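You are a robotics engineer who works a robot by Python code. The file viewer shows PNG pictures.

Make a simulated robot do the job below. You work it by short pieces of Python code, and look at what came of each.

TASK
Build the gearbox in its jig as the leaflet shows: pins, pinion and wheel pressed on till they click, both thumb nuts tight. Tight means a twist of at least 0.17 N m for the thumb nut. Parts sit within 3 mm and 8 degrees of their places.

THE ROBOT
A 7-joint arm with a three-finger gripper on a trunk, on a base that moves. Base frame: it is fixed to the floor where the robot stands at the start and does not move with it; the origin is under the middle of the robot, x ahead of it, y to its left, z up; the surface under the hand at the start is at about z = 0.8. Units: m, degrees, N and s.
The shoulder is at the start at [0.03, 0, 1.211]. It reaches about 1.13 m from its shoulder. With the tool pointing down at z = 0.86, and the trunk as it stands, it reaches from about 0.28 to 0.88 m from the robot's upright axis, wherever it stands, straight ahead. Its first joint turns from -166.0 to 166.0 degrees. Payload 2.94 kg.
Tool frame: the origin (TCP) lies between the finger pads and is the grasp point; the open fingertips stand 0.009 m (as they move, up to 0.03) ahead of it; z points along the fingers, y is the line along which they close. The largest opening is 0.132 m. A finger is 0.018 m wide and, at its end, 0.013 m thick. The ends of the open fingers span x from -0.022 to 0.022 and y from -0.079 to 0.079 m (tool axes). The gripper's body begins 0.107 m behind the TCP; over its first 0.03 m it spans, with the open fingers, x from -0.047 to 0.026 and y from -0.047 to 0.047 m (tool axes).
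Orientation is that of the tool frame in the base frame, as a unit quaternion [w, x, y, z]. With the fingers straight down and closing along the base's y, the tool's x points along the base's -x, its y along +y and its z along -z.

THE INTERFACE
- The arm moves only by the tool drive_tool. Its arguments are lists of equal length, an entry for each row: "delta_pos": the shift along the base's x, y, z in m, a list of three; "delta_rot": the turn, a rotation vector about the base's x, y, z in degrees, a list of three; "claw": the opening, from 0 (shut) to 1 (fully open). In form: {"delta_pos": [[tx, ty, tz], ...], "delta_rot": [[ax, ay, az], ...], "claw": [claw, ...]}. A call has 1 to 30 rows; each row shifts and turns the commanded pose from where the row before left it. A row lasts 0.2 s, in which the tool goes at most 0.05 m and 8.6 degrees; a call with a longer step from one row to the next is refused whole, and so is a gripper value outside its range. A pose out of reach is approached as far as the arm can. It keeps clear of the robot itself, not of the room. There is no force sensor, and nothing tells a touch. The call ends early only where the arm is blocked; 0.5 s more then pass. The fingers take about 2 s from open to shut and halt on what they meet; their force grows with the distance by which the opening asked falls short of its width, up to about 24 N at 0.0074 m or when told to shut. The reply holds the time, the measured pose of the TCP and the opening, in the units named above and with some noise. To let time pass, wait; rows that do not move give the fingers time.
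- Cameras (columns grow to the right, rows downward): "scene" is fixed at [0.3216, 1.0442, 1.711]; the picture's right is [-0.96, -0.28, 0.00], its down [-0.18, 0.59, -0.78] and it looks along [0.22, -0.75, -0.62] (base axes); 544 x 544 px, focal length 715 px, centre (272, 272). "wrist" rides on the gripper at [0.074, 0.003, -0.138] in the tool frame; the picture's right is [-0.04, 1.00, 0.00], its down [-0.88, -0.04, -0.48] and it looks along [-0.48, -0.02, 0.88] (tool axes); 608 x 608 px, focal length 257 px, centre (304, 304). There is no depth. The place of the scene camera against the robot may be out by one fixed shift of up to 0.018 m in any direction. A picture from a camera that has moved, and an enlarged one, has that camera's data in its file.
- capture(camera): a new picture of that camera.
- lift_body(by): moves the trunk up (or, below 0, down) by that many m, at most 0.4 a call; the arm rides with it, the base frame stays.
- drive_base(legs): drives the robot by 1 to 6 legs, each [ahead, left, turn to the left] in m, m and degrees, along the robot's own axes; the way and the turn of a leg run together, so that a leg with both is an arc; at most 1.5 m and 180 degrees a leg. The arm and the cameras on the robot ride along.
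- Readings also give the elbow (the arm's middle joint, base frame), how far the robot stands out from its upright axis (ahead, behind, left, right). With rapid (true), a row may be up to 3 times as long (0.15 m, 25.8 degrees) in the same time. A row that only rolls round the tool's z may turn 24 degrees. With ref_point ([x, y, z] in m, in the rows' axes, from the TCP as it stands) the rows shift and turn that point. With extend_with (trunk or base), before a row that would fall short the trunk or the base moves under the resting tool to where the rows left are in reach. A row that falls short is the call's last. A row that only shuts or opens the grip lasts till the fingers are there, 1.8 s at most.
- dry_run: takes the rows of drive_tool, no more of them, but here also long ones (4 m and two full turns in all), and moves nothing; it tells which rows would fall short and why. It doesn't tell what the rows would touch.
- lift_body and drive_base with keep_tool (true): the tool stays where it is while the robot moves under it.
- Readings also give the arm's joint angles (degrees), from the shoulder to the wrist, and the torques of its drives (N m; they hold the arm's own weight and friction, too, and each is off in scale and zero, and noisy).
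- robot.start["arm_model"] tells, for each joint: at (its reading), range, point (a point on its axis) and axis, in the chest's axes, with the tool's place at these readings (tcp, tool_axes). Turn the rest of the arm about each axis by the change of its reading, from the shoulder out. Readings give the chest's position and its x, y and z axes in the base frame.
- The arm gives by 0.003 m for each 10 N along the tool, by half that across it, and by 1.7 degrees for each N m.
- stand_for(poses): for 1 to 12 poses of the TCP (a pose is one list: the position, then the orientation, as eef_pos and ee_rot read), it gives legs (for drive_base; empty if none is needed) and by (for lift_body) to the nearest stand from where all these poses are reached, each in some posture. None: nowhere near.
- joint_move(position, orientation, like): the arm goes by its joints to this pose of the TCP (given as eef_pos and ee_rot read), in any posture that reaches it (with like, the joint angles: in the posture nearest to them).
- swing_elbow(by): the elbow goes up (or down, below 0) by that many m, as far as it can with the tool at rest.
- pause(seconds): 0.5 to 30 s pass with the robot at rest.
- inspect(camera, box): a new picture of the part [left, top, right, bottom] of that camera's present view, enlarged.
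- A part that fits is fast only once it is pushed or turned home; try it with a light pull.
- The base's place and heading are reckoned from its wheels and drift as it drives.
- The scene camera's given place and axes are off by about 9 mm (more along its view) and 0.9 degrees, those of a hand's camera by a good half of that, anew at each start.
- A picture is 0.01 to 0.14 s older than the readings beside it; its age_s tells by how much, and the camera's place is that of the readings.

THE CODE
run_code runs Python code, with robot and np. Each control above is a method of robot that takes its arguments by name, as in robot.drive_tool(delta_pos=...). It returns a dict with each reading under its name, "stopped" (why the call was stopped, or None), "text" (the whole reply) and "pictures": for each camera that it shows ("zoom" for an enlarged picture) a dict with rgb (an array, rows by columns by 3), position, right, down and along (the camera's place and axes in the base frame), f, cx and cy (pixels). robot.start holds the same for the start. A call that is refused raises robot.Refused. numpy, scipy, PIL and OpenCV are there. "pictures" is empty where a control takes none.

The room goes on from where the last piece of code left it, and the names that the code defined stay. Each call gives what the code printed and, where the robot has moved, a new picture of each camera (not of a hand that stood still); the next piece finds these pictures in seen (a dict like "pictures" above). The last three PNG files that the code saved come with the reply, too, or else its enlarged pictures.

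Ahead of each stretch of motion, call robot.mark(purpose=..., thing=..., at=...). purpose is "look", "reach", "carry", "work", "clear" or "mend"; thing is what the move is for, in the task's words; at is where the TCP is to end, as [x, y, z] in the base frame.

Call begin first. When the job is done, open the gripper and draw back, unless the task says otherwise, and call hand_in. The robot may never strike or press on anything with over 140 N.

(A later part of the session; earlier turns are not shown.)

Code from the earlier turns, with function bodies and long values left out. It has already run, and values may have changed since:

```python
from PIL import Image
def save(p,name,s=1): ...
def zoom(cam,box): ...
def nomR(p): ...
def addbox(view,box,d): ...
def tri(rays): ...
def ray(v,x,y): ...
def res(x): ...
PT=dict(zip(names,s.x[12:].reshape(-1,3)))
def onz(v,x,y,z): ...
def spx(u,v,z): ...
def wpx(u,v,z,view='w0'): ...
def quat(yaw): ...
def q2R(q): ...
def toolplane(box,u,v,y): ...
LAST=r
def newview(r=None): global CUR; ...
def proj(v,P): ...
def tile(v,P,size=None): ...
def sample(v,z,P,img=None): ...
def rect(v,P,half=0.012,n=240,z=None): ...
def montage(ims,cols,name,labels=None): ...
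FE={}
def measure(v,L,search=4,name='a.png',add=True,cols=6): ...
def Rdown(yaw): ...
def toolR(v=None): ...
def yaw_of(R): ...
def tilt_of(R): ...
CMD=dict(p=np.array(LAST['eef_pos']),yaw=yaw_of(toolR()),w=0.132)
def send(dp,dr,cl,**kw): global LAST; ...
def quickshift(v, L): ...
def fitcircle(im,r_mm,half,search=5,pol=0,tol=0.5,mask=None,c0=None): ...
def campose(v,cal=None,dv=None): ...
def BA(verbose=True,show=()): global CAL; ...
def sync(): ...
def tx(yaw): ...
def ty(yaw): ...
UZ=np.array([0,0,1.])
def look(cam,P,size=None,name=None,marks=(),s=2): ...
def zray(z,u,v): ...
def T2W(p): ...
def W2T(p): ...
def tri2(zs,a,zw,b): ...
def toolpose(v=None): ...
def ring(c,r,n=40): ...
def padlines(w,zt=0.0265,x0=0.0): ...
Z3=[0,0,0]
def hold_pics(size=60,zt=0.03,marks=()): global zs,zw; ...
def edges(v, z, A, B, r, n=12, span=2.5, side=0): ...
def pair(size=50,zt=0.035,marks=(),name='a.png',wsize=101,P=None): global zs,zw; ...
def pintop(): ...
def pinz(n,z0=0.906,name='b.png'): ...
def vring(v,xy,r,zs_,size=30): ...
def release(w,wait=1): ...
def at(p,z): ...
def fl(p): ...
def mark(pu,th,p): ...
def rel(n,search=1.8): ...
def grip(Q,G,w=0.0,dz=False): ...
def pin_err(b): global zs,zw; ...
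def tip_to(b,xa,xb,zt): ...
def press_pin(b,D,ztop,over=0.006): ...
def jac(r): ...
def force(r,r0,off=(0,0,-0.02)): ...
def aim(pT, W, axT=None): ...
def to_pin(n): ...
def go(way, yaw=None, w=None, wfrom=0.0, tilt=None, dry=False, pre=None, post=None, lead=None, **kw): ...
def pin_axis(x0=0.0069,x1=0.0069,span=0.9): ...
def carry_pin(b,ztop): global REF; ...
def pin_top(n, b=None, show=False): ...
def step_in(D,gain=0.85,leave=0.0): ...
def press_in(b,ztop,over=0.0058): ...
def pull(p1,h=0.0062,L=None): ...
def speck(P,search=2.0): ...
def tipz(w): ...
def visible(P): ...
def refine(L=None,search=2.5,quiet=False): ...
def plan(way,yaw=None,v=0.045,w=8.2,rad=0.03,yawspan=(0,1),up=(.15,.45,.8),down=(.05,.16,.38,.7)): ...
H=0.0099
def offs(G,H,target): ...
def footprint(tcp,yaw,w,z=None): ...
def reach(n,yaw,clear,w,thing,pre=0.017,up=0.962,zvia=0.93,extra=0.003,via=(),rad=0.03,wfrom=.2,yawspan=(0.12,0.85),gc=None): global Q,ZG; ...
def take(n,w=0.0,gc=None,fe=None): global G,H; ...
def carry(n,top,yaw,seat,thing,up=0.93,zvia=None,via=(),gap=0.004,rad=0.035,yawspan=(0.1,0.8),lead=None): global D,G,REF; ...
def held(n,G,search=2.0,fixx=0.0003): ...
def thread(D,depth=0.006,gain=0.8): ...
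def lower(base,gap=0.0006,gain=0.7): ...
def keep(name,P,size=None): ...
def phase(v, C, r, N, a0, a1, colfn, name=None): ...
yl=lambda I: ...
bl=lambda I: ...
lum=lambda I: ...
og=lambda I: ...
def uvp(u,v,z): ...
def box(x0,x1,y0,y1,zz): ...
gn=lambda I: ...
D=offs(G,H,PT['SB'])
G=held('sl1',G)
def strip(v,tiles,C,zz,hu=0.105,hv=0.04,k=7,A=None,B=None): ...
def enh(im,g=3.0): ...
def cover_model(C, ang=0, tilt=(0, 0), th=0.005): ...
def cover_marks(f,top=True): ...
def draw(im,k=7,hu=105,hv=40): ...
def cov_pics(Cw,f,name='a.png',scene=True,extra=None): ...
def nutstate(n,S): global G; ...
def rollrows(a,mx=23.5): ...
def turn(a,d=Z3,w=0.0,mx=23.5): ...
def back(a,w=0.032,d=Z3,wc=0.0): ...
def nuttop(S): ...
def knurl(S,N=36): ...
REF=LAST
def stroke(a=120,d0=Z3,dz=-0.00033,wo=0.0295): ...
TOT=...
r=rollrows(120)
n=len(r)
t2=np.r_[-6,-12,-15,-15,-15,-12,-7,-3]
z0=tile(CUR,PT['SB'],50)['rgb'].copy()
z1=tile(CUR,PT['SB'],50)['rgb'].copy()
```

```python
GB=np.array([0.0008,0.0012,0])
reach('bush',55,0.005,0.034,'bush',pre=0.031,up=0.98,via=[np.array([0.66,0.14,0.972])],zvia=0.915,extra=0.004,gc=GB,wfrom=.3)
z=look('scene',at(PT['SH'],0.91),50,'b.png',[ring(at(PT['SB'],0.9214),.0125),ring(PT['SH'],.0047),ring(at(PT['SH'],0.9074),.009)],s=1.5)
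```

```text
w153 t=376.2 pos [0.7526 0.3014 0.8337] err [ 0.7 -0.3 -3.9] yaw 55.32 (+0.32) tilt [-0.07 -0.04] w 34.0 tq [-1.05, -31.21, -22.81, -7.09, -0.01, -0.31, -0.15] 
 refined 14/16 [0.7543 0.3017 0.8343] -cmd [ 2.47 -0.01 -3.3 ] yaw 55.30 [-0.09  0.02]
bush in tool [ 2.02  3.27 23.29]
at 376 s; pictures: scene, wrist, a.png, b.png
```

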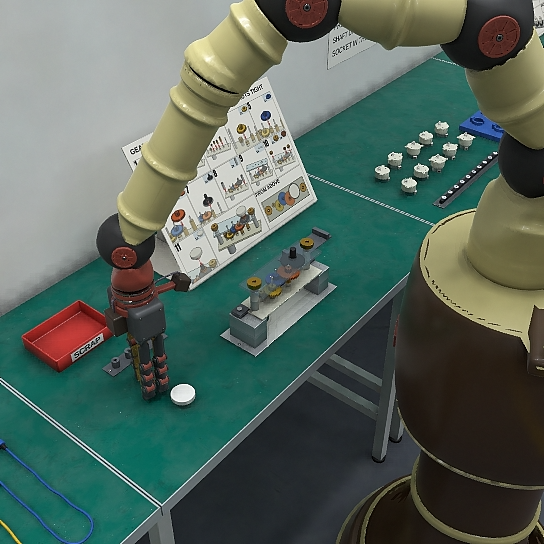

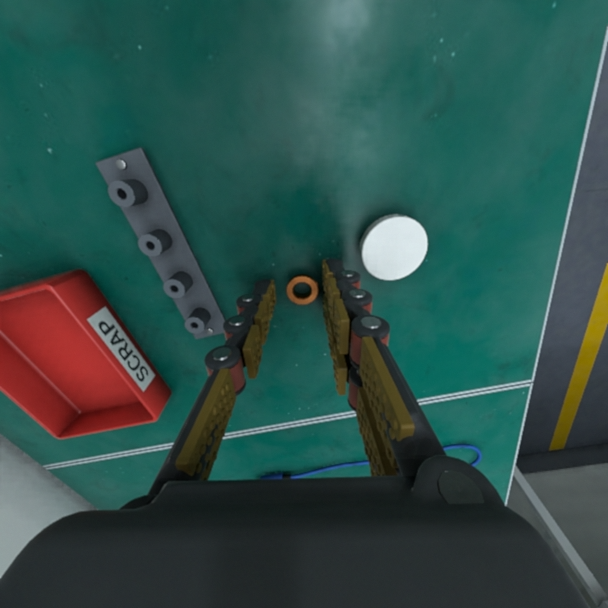

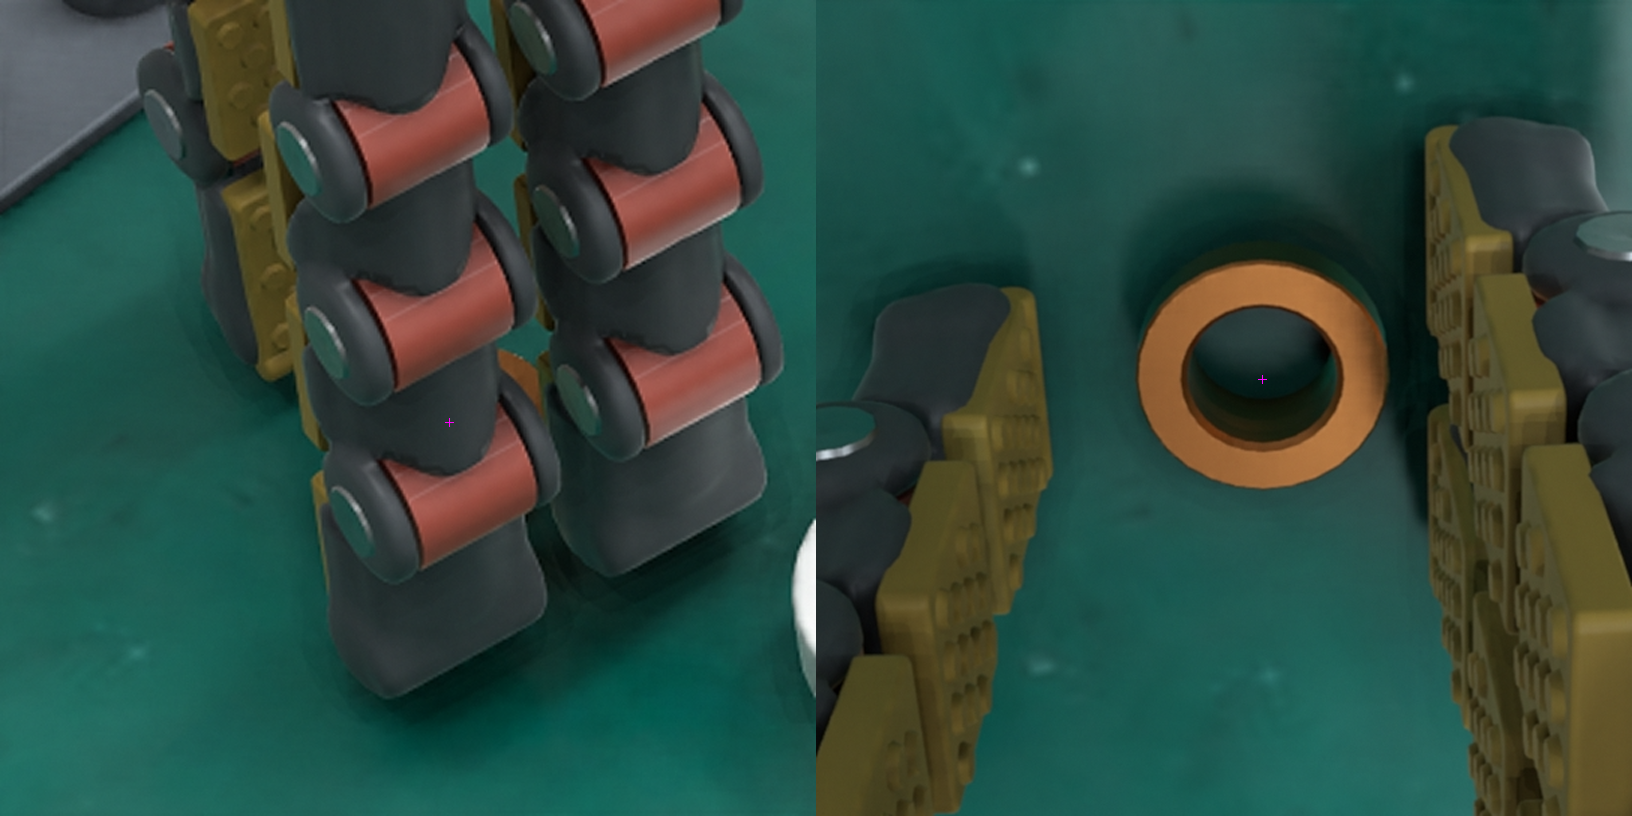

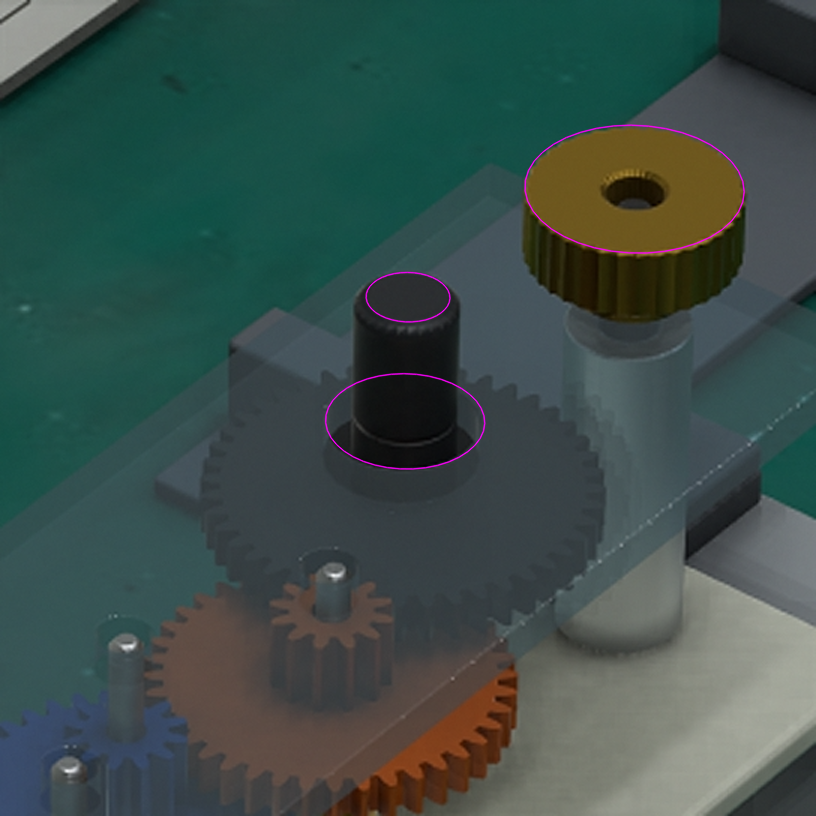

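```python
take('bush',gc=GB,fe=(7.25,1))
```

```text
corr [-2.3989  0.1784 -0.7008]
w154 t=377.7 pos [0.7504 0.3023 0.8327] err [ 0.9  0.4 -4.2] yaw 55.31 (+0.31) tilt [-0.19 -0.  ] w 20.5 tq [-1.28, -30.97, -22.81, -6.71, -0.03, -0.12, -0.13] 
 refined 14/15 [0.7517 0.3017 0.8331] -cmd [ 2.19 -0.2  -3.81] yaw 55.30 [-0.13  0.04]
bush in tool [ 0.8   1.41 21.33] r 7.06 f 0.81
at 378 s; pictures: scene, wrist, c.png
```

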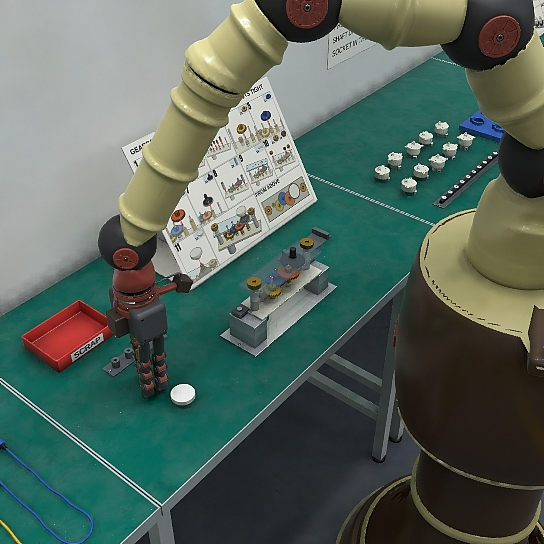

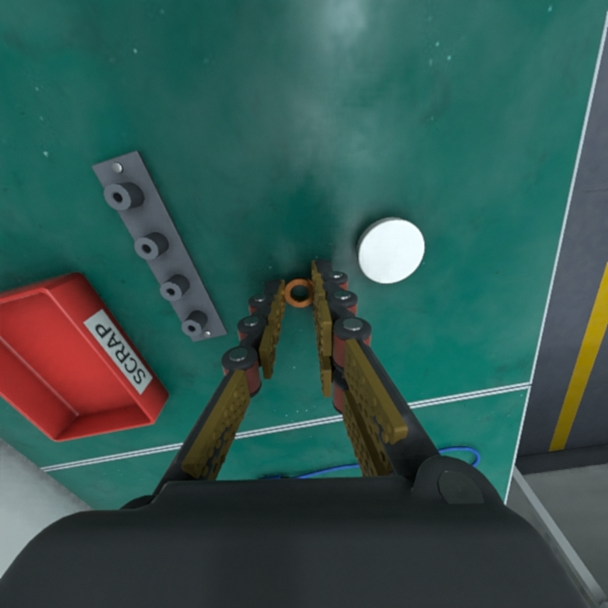

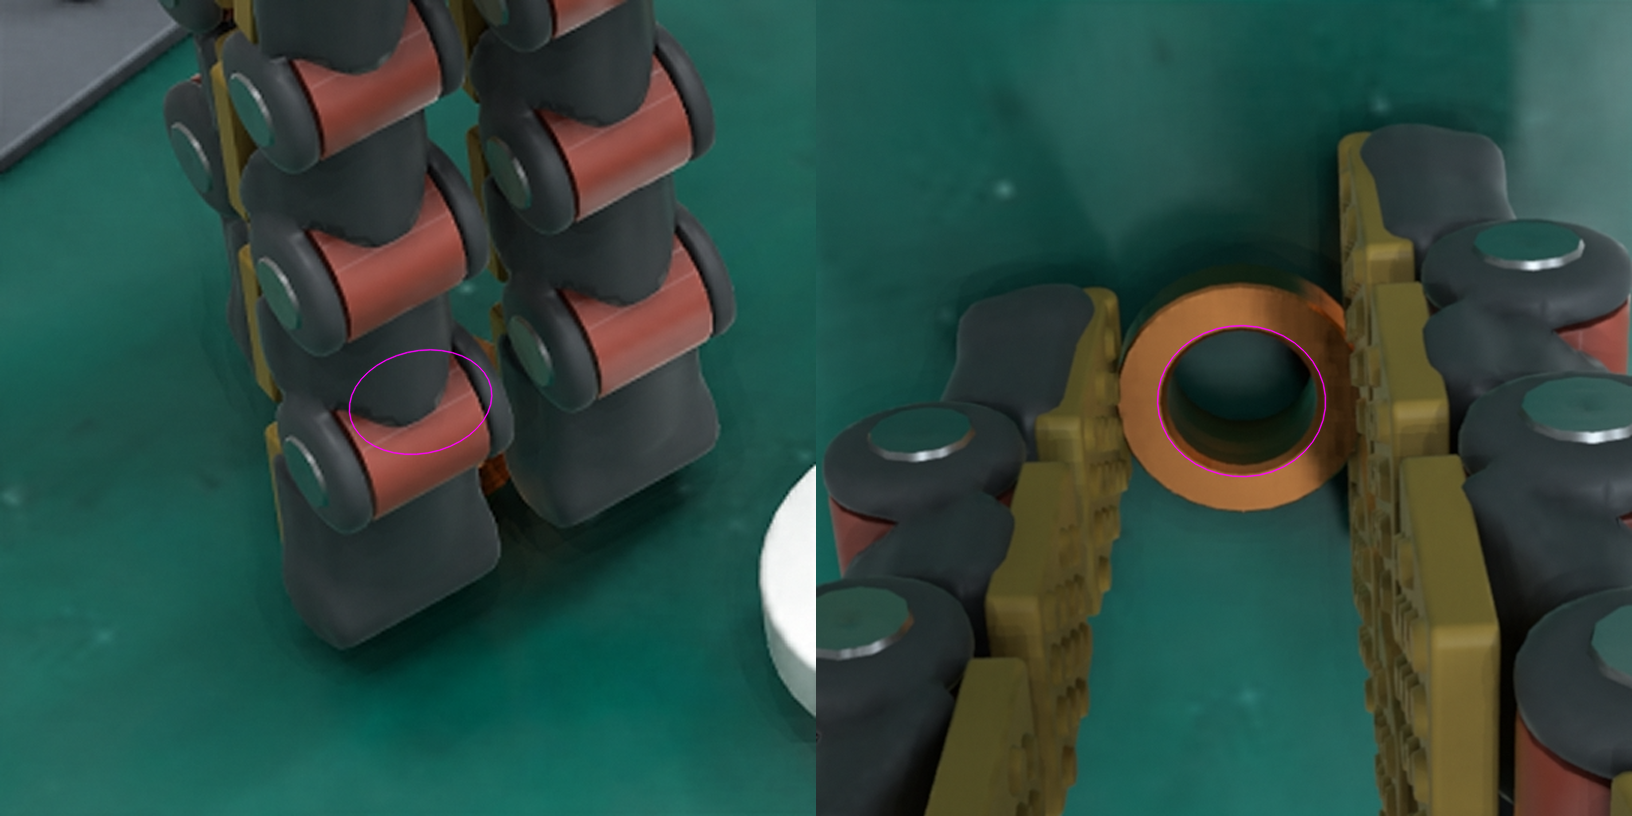

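```python
FE['bush']=(7.05,1)
carry('bush',PT['SH'],52,0.9024,'bush',up=0.93,via=[np.array([0.665,0.155,0.98])],zvia=0.987,gap=0.0065)
print(T2W(G)-H*UZ)
```

```text
w155 t=381.3 pos [0.5858 0.0093 0.9599] err [ 1.9 -2.8 -2.5] yaw 52.17 (+0.17) tilt [0.03 0.18] w 20.5 tq [-1.21, -16.7, -19.45, -6.41, 0.0, -0.19, -0.15] 
 refined 19/20 [0.5858 0.0108 0.96  ] -cmd [ 1.89 -1.33 -2.38] yaw 52.13 [0.05 0.29]
bush in tool [ 0.8   1.42 21.3 ] r 7.02 f 0.78
to target [-1.77  1.31 -4.16]
[0.5841 0.011  0.9289]
at 381 s; pictures: scene, wrist, a.png
```

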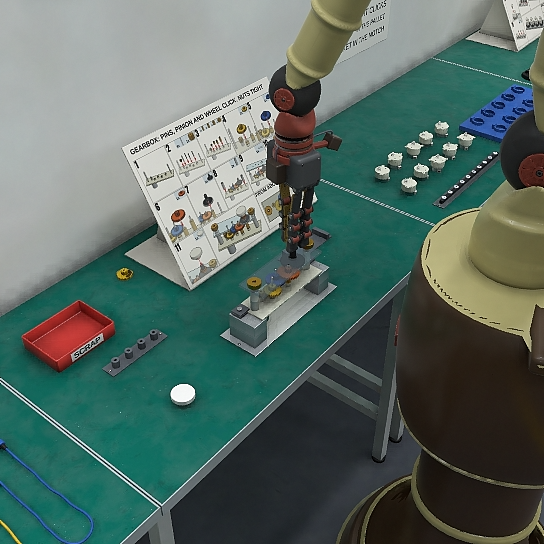

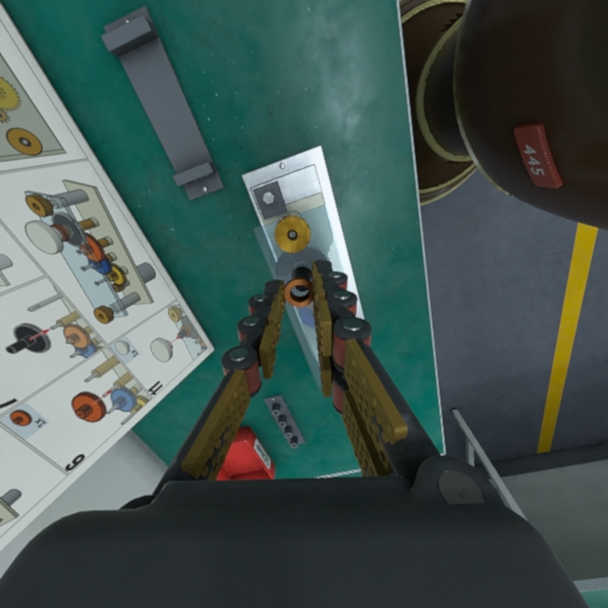

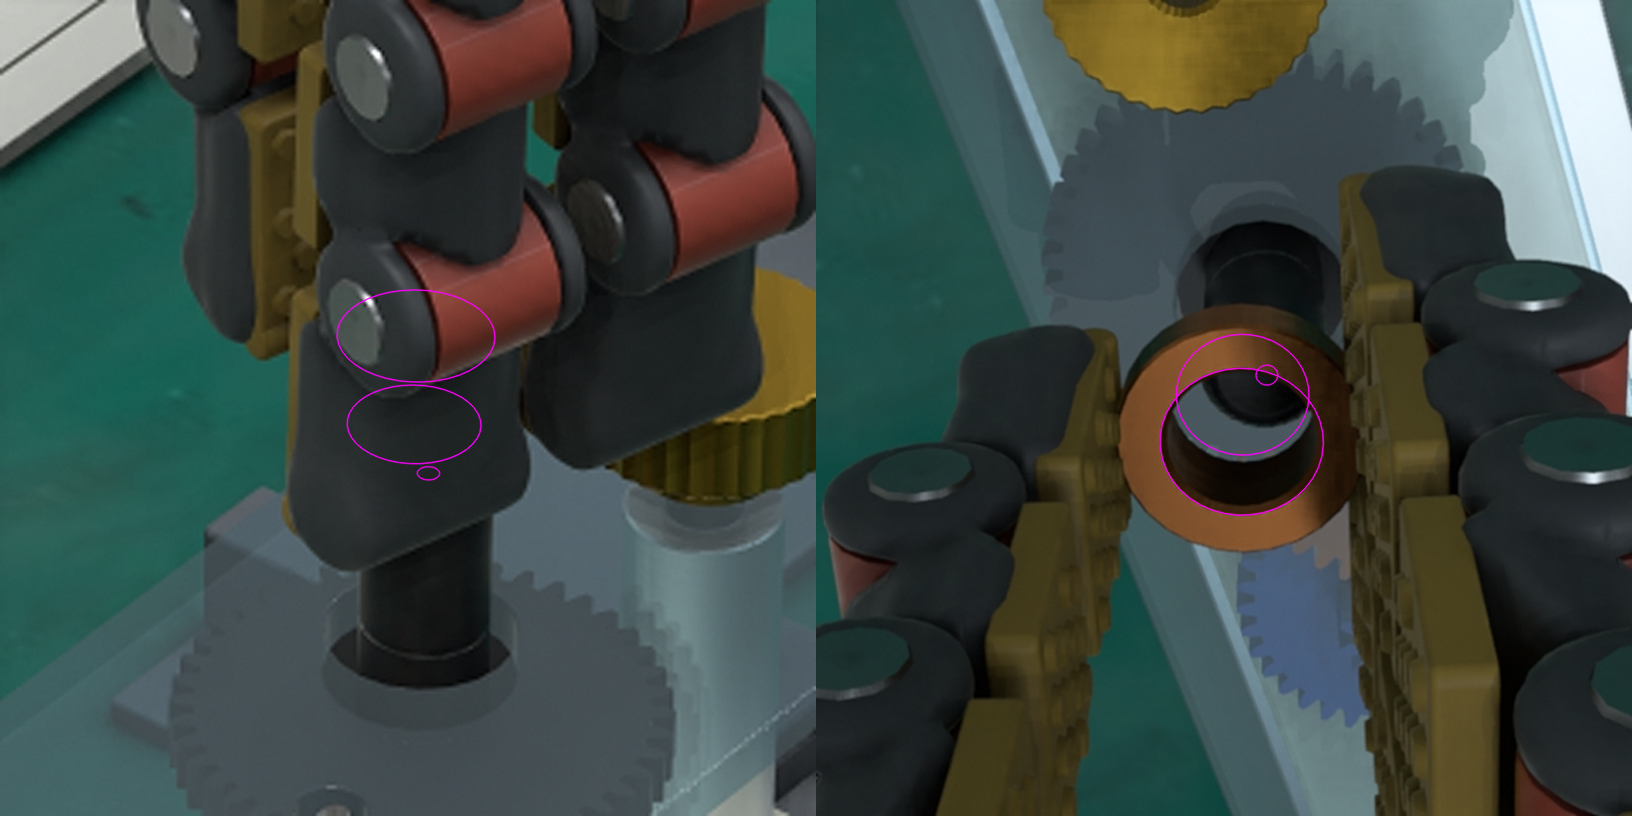

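```python
F=thread(D,depth=0.009,gain=0.9);offs(G,H,PT['SH'])
if abs(F[2])<2.5 and np.hypot(F[0],F[1])<3: lower(at(PT['SH']+[0.0001,0,0],0.9026),gap=0.0)
G=held('bush',G);print(T2W(G))
pair(45,zt=.028)
```

```text
w156 t=382.9 pos [0.5823 0.0119 0.9458] err [-0.  -1.4 -3.4] yaw 52.16 (+0.16) tilt [0.01 0.24] w 20.5 tq [-1.5, -17.79, -18.84, -5.63, -0.1, -0.25, -0.1] 
 refined 18/19 [0.5845 0.0128 0.9467] -cmd [ 2.22 -0.46 -2.51] yaw 52.13 [0.05 0.28]
F [0.3 0.  0.3]
to target [-0.51 -0.73  9.13]
w157 t=383.7 pos [0.5836 0.0119 0.934 ] err [ 1.6 -0.9 -2.2] yaw 52.19 (+0.19) tilt [-0.07  0.19] w 20.5 tq [-0.66, -16.52, -17.5, -5.06, -0.01, -0.46, -0.22] 
 refined 18/19 [0.5842 0.012  0.9347] -cmd [ 2.18 -0.74 -1.49] yaw 52.11 [0.04 0.29]
F [-0.2  0.8  4.6]
to target [-0.08  0.06 -1.02]
bush in tool [ 0.8   1.45 21.32] r 7.04 f 0.66
[0.5825 0.0123 0.9134]
at 384 s; pictures: scene, wrist, a.png
```

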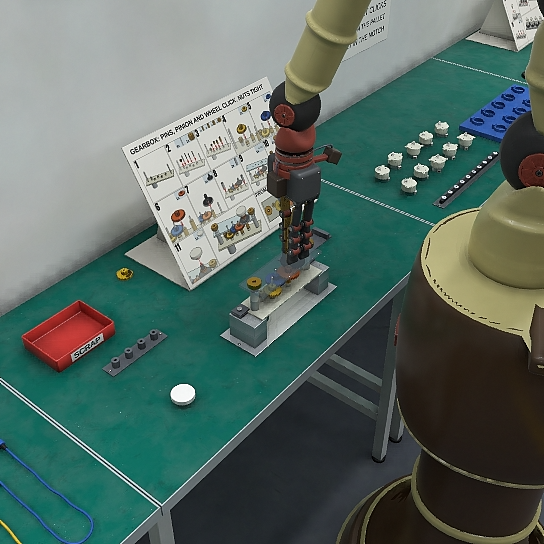

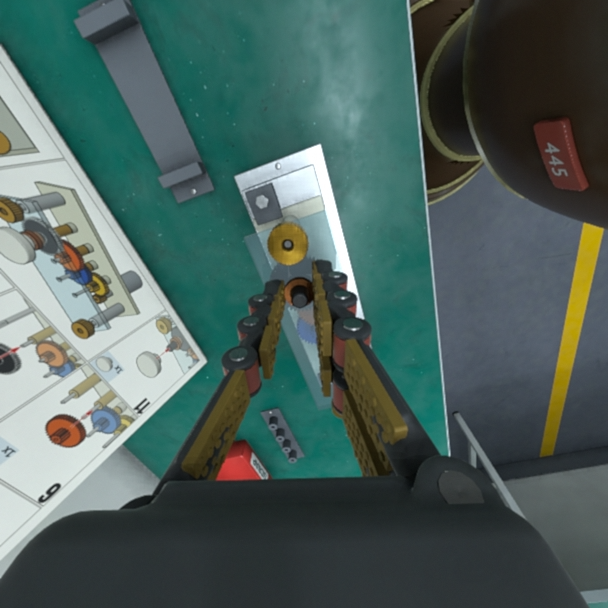

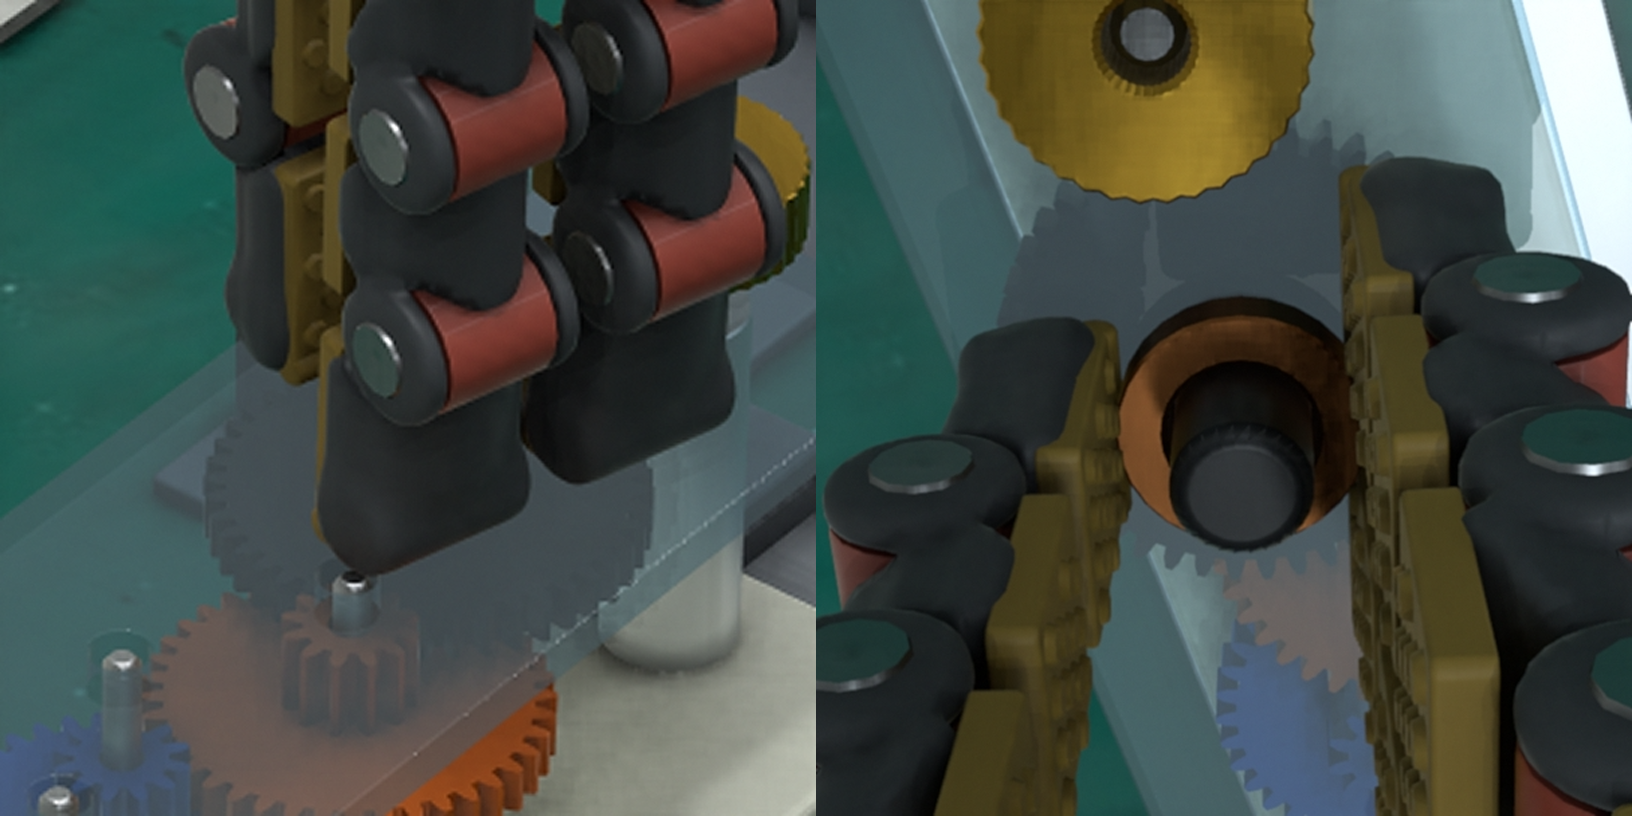

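```python
GW=np.array([0.0008,0.0010,0])
reach('wheel',52,0.007,0.054,'wheel',pre=0.028,up=0.982,via=[np.array([0.635,0.16,0.975])],zvia=0.915,extra=0.007,gc=GW,wfrom=.2)
z=look('scene',at(PT['SH'],0.91),50,'b.png',[ring(PT['SH'],.0047),ring(at(PT['SH'],0.9124),.011),ring(at(PT['SH'],0.9074),.011)],s=1.5)
```

```text
w158 t=388.2 pos [0.6878 0.31   0.8406] err [ 0.4 -1.3 -2.1] yaw 52.18 (+0.18) tilt [-0.1  -0.01] w 54.4 tq [-0.8, -28.0, -21.33, -6.02, 0.05, -0.25, -0.17] 
 refined 16/17 [0.6896 0.311  0.8406] -cmd [ 2.14 -0.3  -2.11] yaw 52.10 [-0.11  0.  ]
wheel in tool [ 1.73  2.93 21.97]
at 388 s; pictures: scene, wrist, a.png, b.png
```

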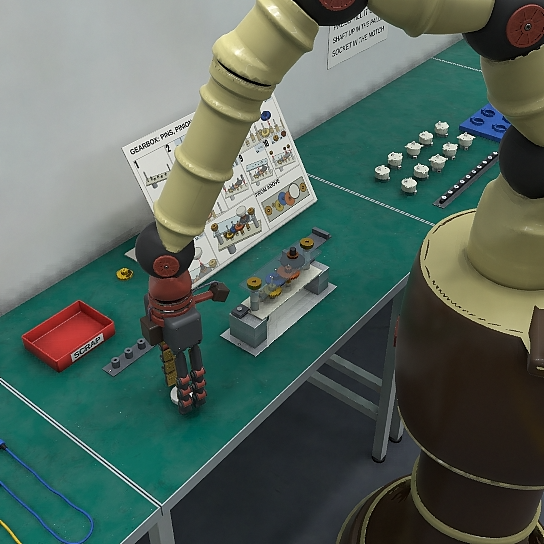

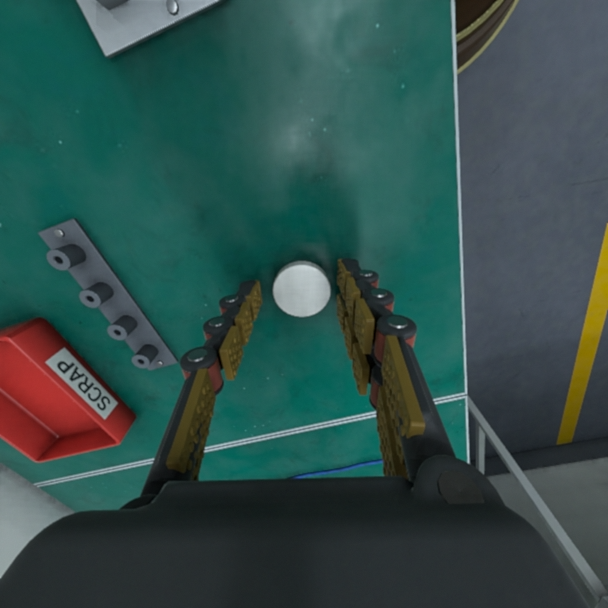

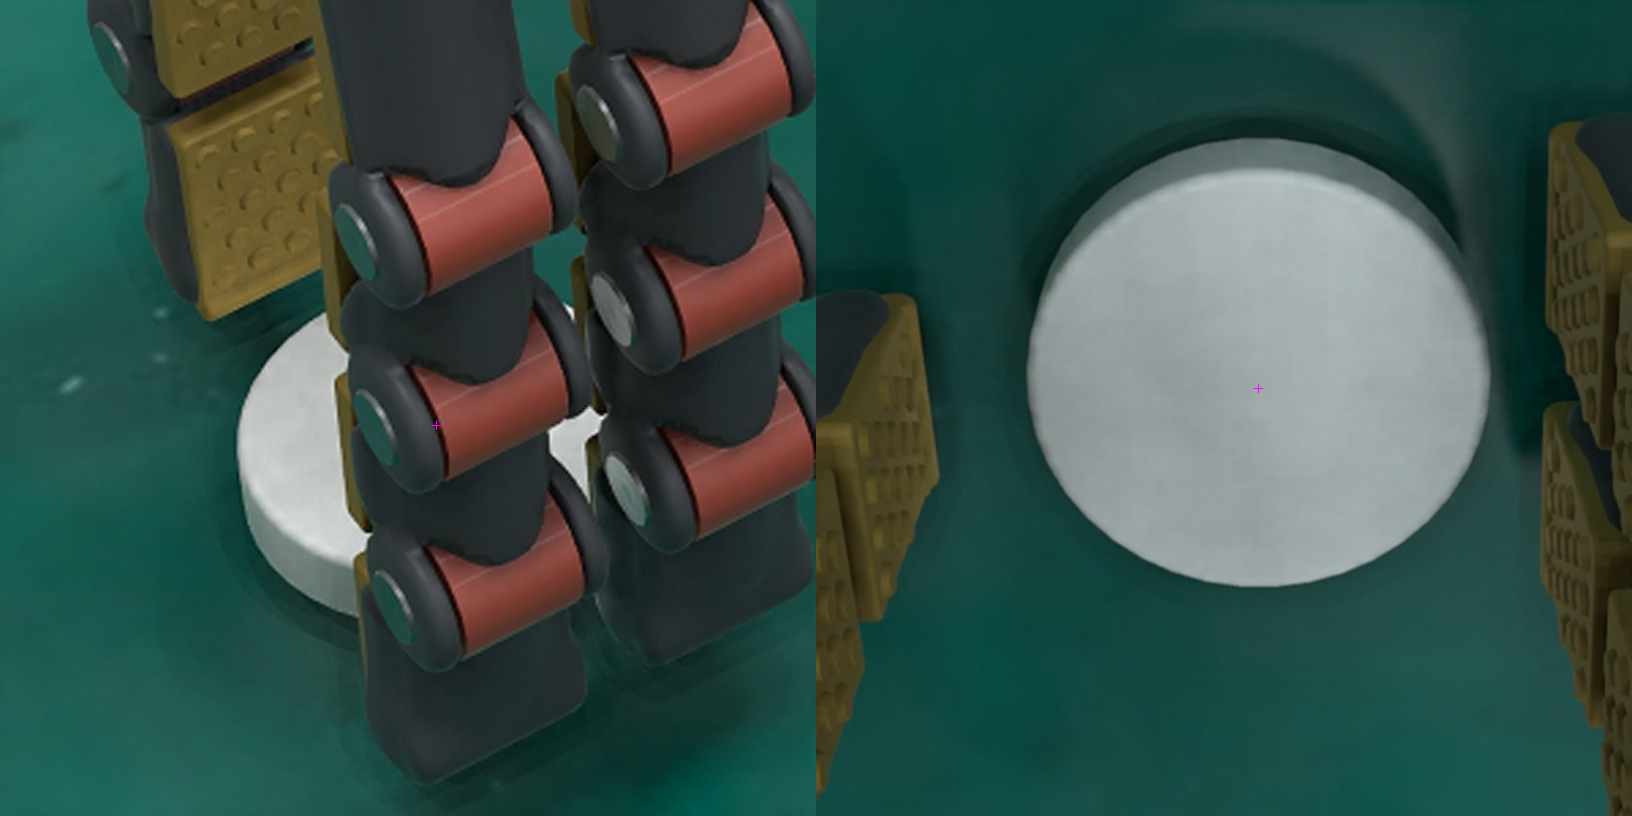

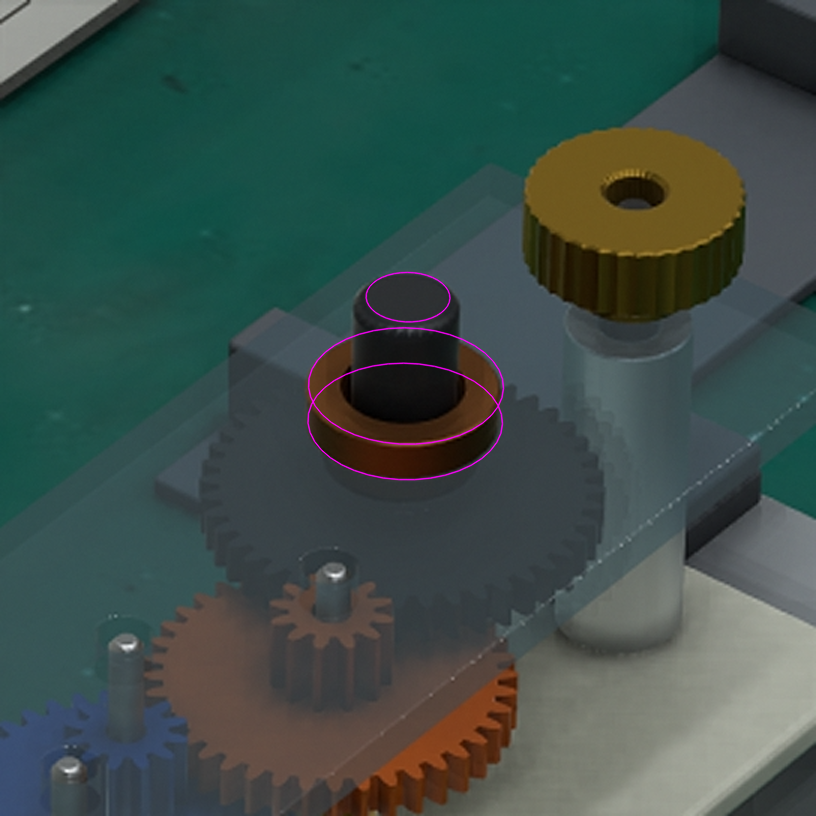

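```python
take('wheel',gc=GW);print(H)
```

```text
corr [-2.0903  0.4447 -4.8918]
w159 t=389.7 pos [0.6863 0.3112 0.8351] err [ 1.  -0.5 -2.8] yaw 52.03 (+0.03) tilt [-0.08  0.19] w 39.2 tq [-0.96, -28.49, -21.54, -5.85, 0.02, -0.2, -0.14] 
 refined 16/16 [0.6869 0.3119 0.8346] -cmd [ 1.54  0.21 -3.27] yaw 52.11 [-0.08  0.29]
wheel in tool [ 0.8   1.09 14.98] r 19.94 f 0.82
0.01736931046620782
at 390 s; pictures: scene, wrist, c.png
```

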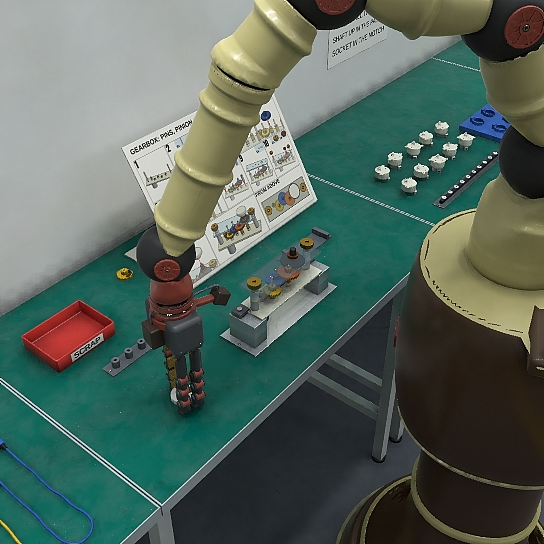

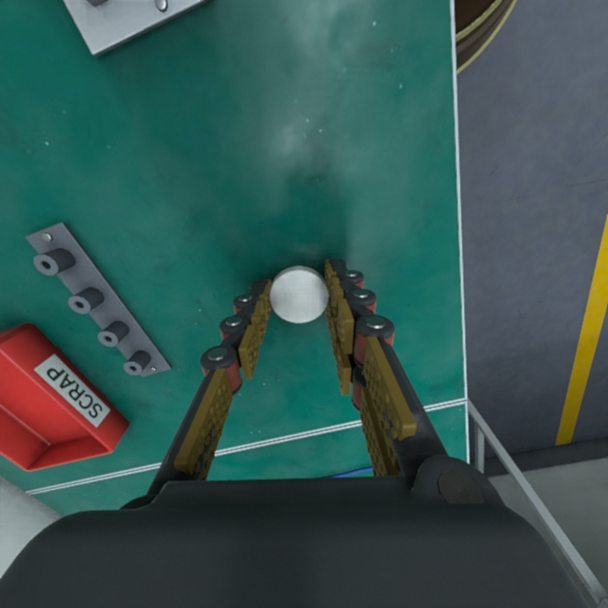

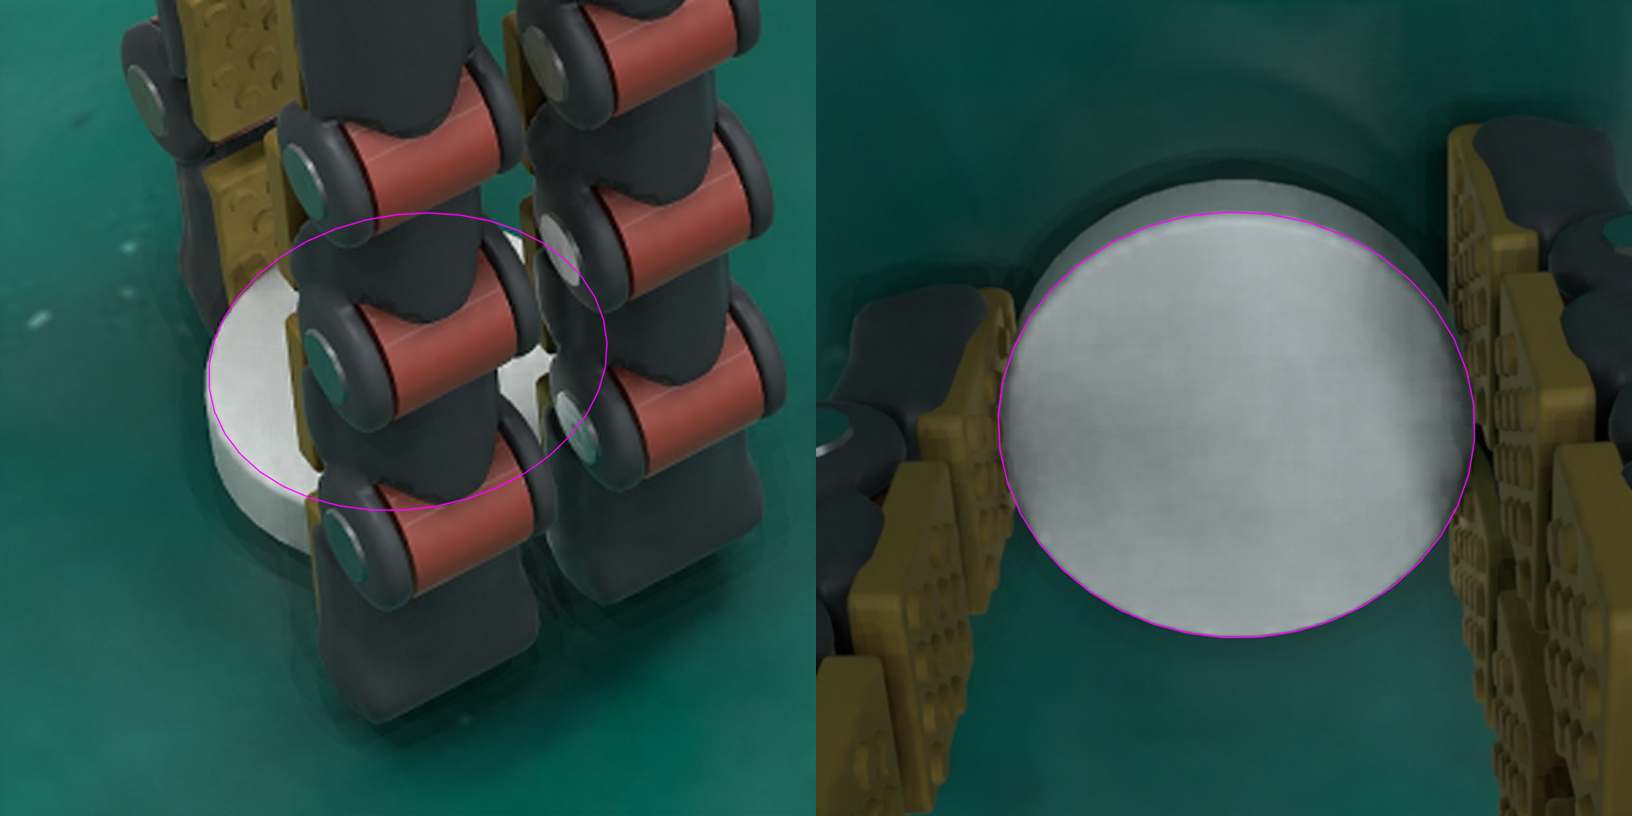

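```python
H=0.0180;PT['SH2']=PT['SH']+np.array([0.0001,0,0])
t_off=np.array([-0.0019,0.0008,0])
carry('wheel',PT['SH2']+t_off,52,0.9128,'wheel',up=0.93,via=[np.array([0.645,0.185,0.98])],zvia=0.988,gap=0.0065)
D=offs(G,H,PT['SH2'])
pair(45,zt=.028,marks=[ring(T2W(G),.0199),ring(PT['SH2'],.0047),ring(T2W(G)-H*UZ,.009)])
```

```text
w160 t=393.2 pos [0.5814 0.0114 0.9622] err [-0.5 -1.7 -2. ] yaw 52.09 (+0.09) tilt [-0.01  0.18] w 39.2 tq [-1.61, -16.12, -18.55, -6.7, -0.01, -0.26, -0.09] 
 refined 19/20 [0.5829 0.0125 0.963 ] -cmd [ 1.01 -0.64 -1.22] yaw 52.14 [0.02 0.18]
wheel in tool [ 0.8   1.11 14.94] r 19.83 f 0.78
to target [-0.95  0.62 -5.32]
to target [ 0.95 -0.18 -5.32]
at 393 s; pictures: scene, wrist, a.png
```

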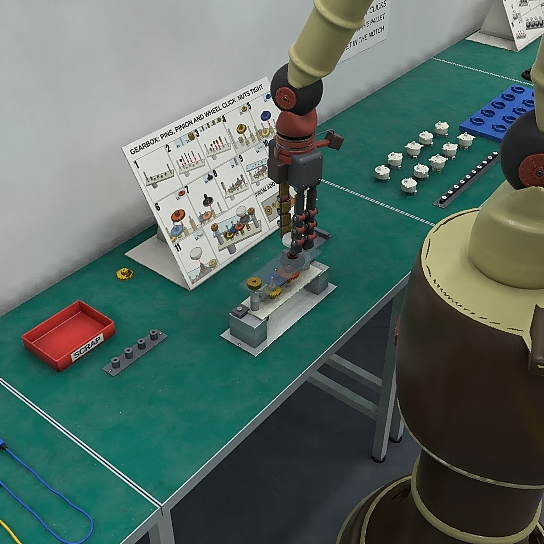

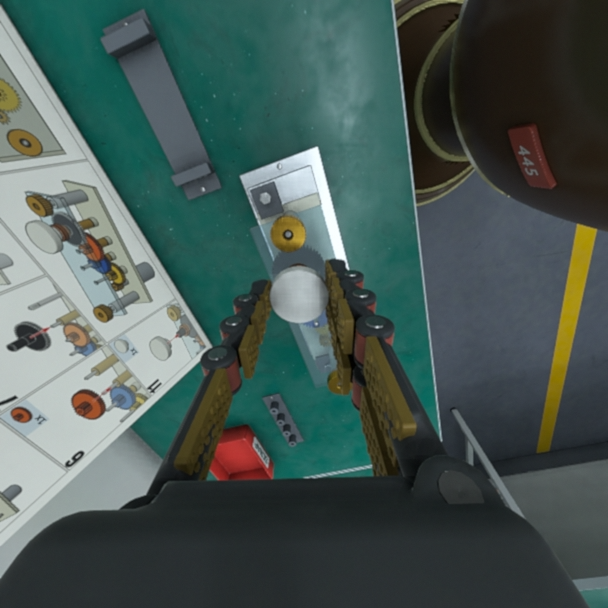

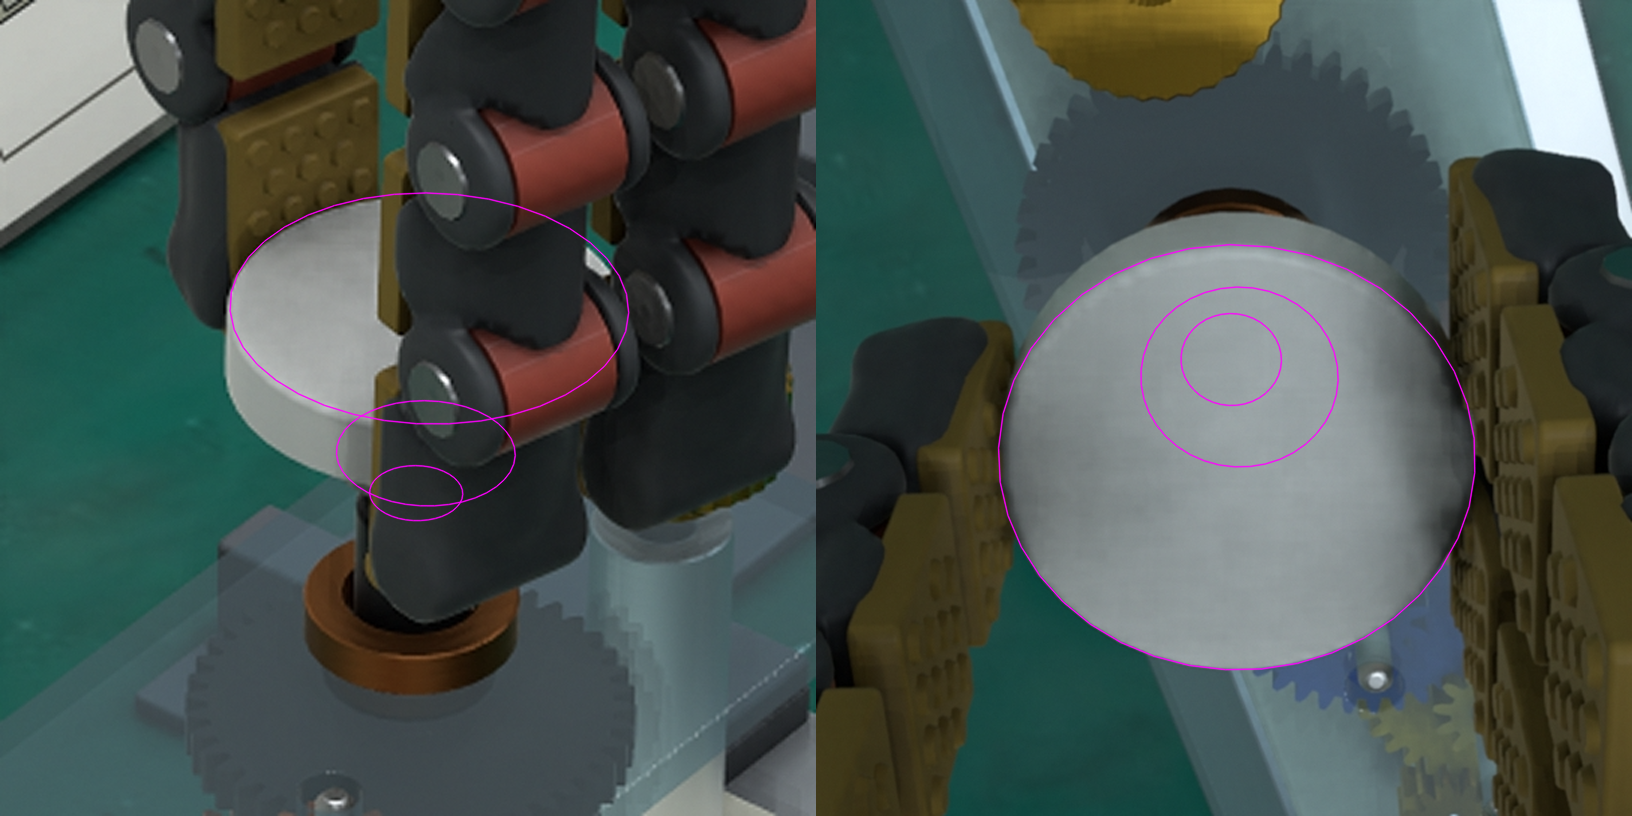

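```python
mark('work','wheel',at(CMD['p']+at(D,0),0.9135+G[2]+H))
def wstate():
    global G
    G=held('wheel',G);b=T2W(G)-H*UZ;F=force(LAST,REF)
    print('  hub bottom %.4f  depth on shaft %.2f'%(b[2],(PT['SH2'][2]-b[2])*1e3),'off',((b-PT['SH2'])[:2]*1e3).round(2),'F',F);return b,F
F=thread(D,depth=0.005,gain=0.7);b,F=wstate()
pair(45,zt=.028)
```

```text
w161 t=394.4 pos [0.5833 0.0104 0.9524] err [ 0.8 -2.6 -1.5] yaw 52.09 (+0.09) tilt [0.02 0.07] w 39.2 tq [-1.54, -17.28, -18.98, -6.09, -0.12, -0.25, -0.11] 
 refined 17/18 [0.5843 0.0118 0.9523] -cmd [ 1.81 -1.2  -1.62] yaw 52.14 [0.01 0.13]
F [ 0.6  0.5 -1.4]
wheel in tool [ 0.8   1.1  14.94] r 19.83 f 0.78
  hub bottom 0.9194  depth on shaft 5.40 off [ 0.53 -0.52] F [ 0.6  0.5 -1.4]
at 395 s; pictures: scene, wrist, a.png
```

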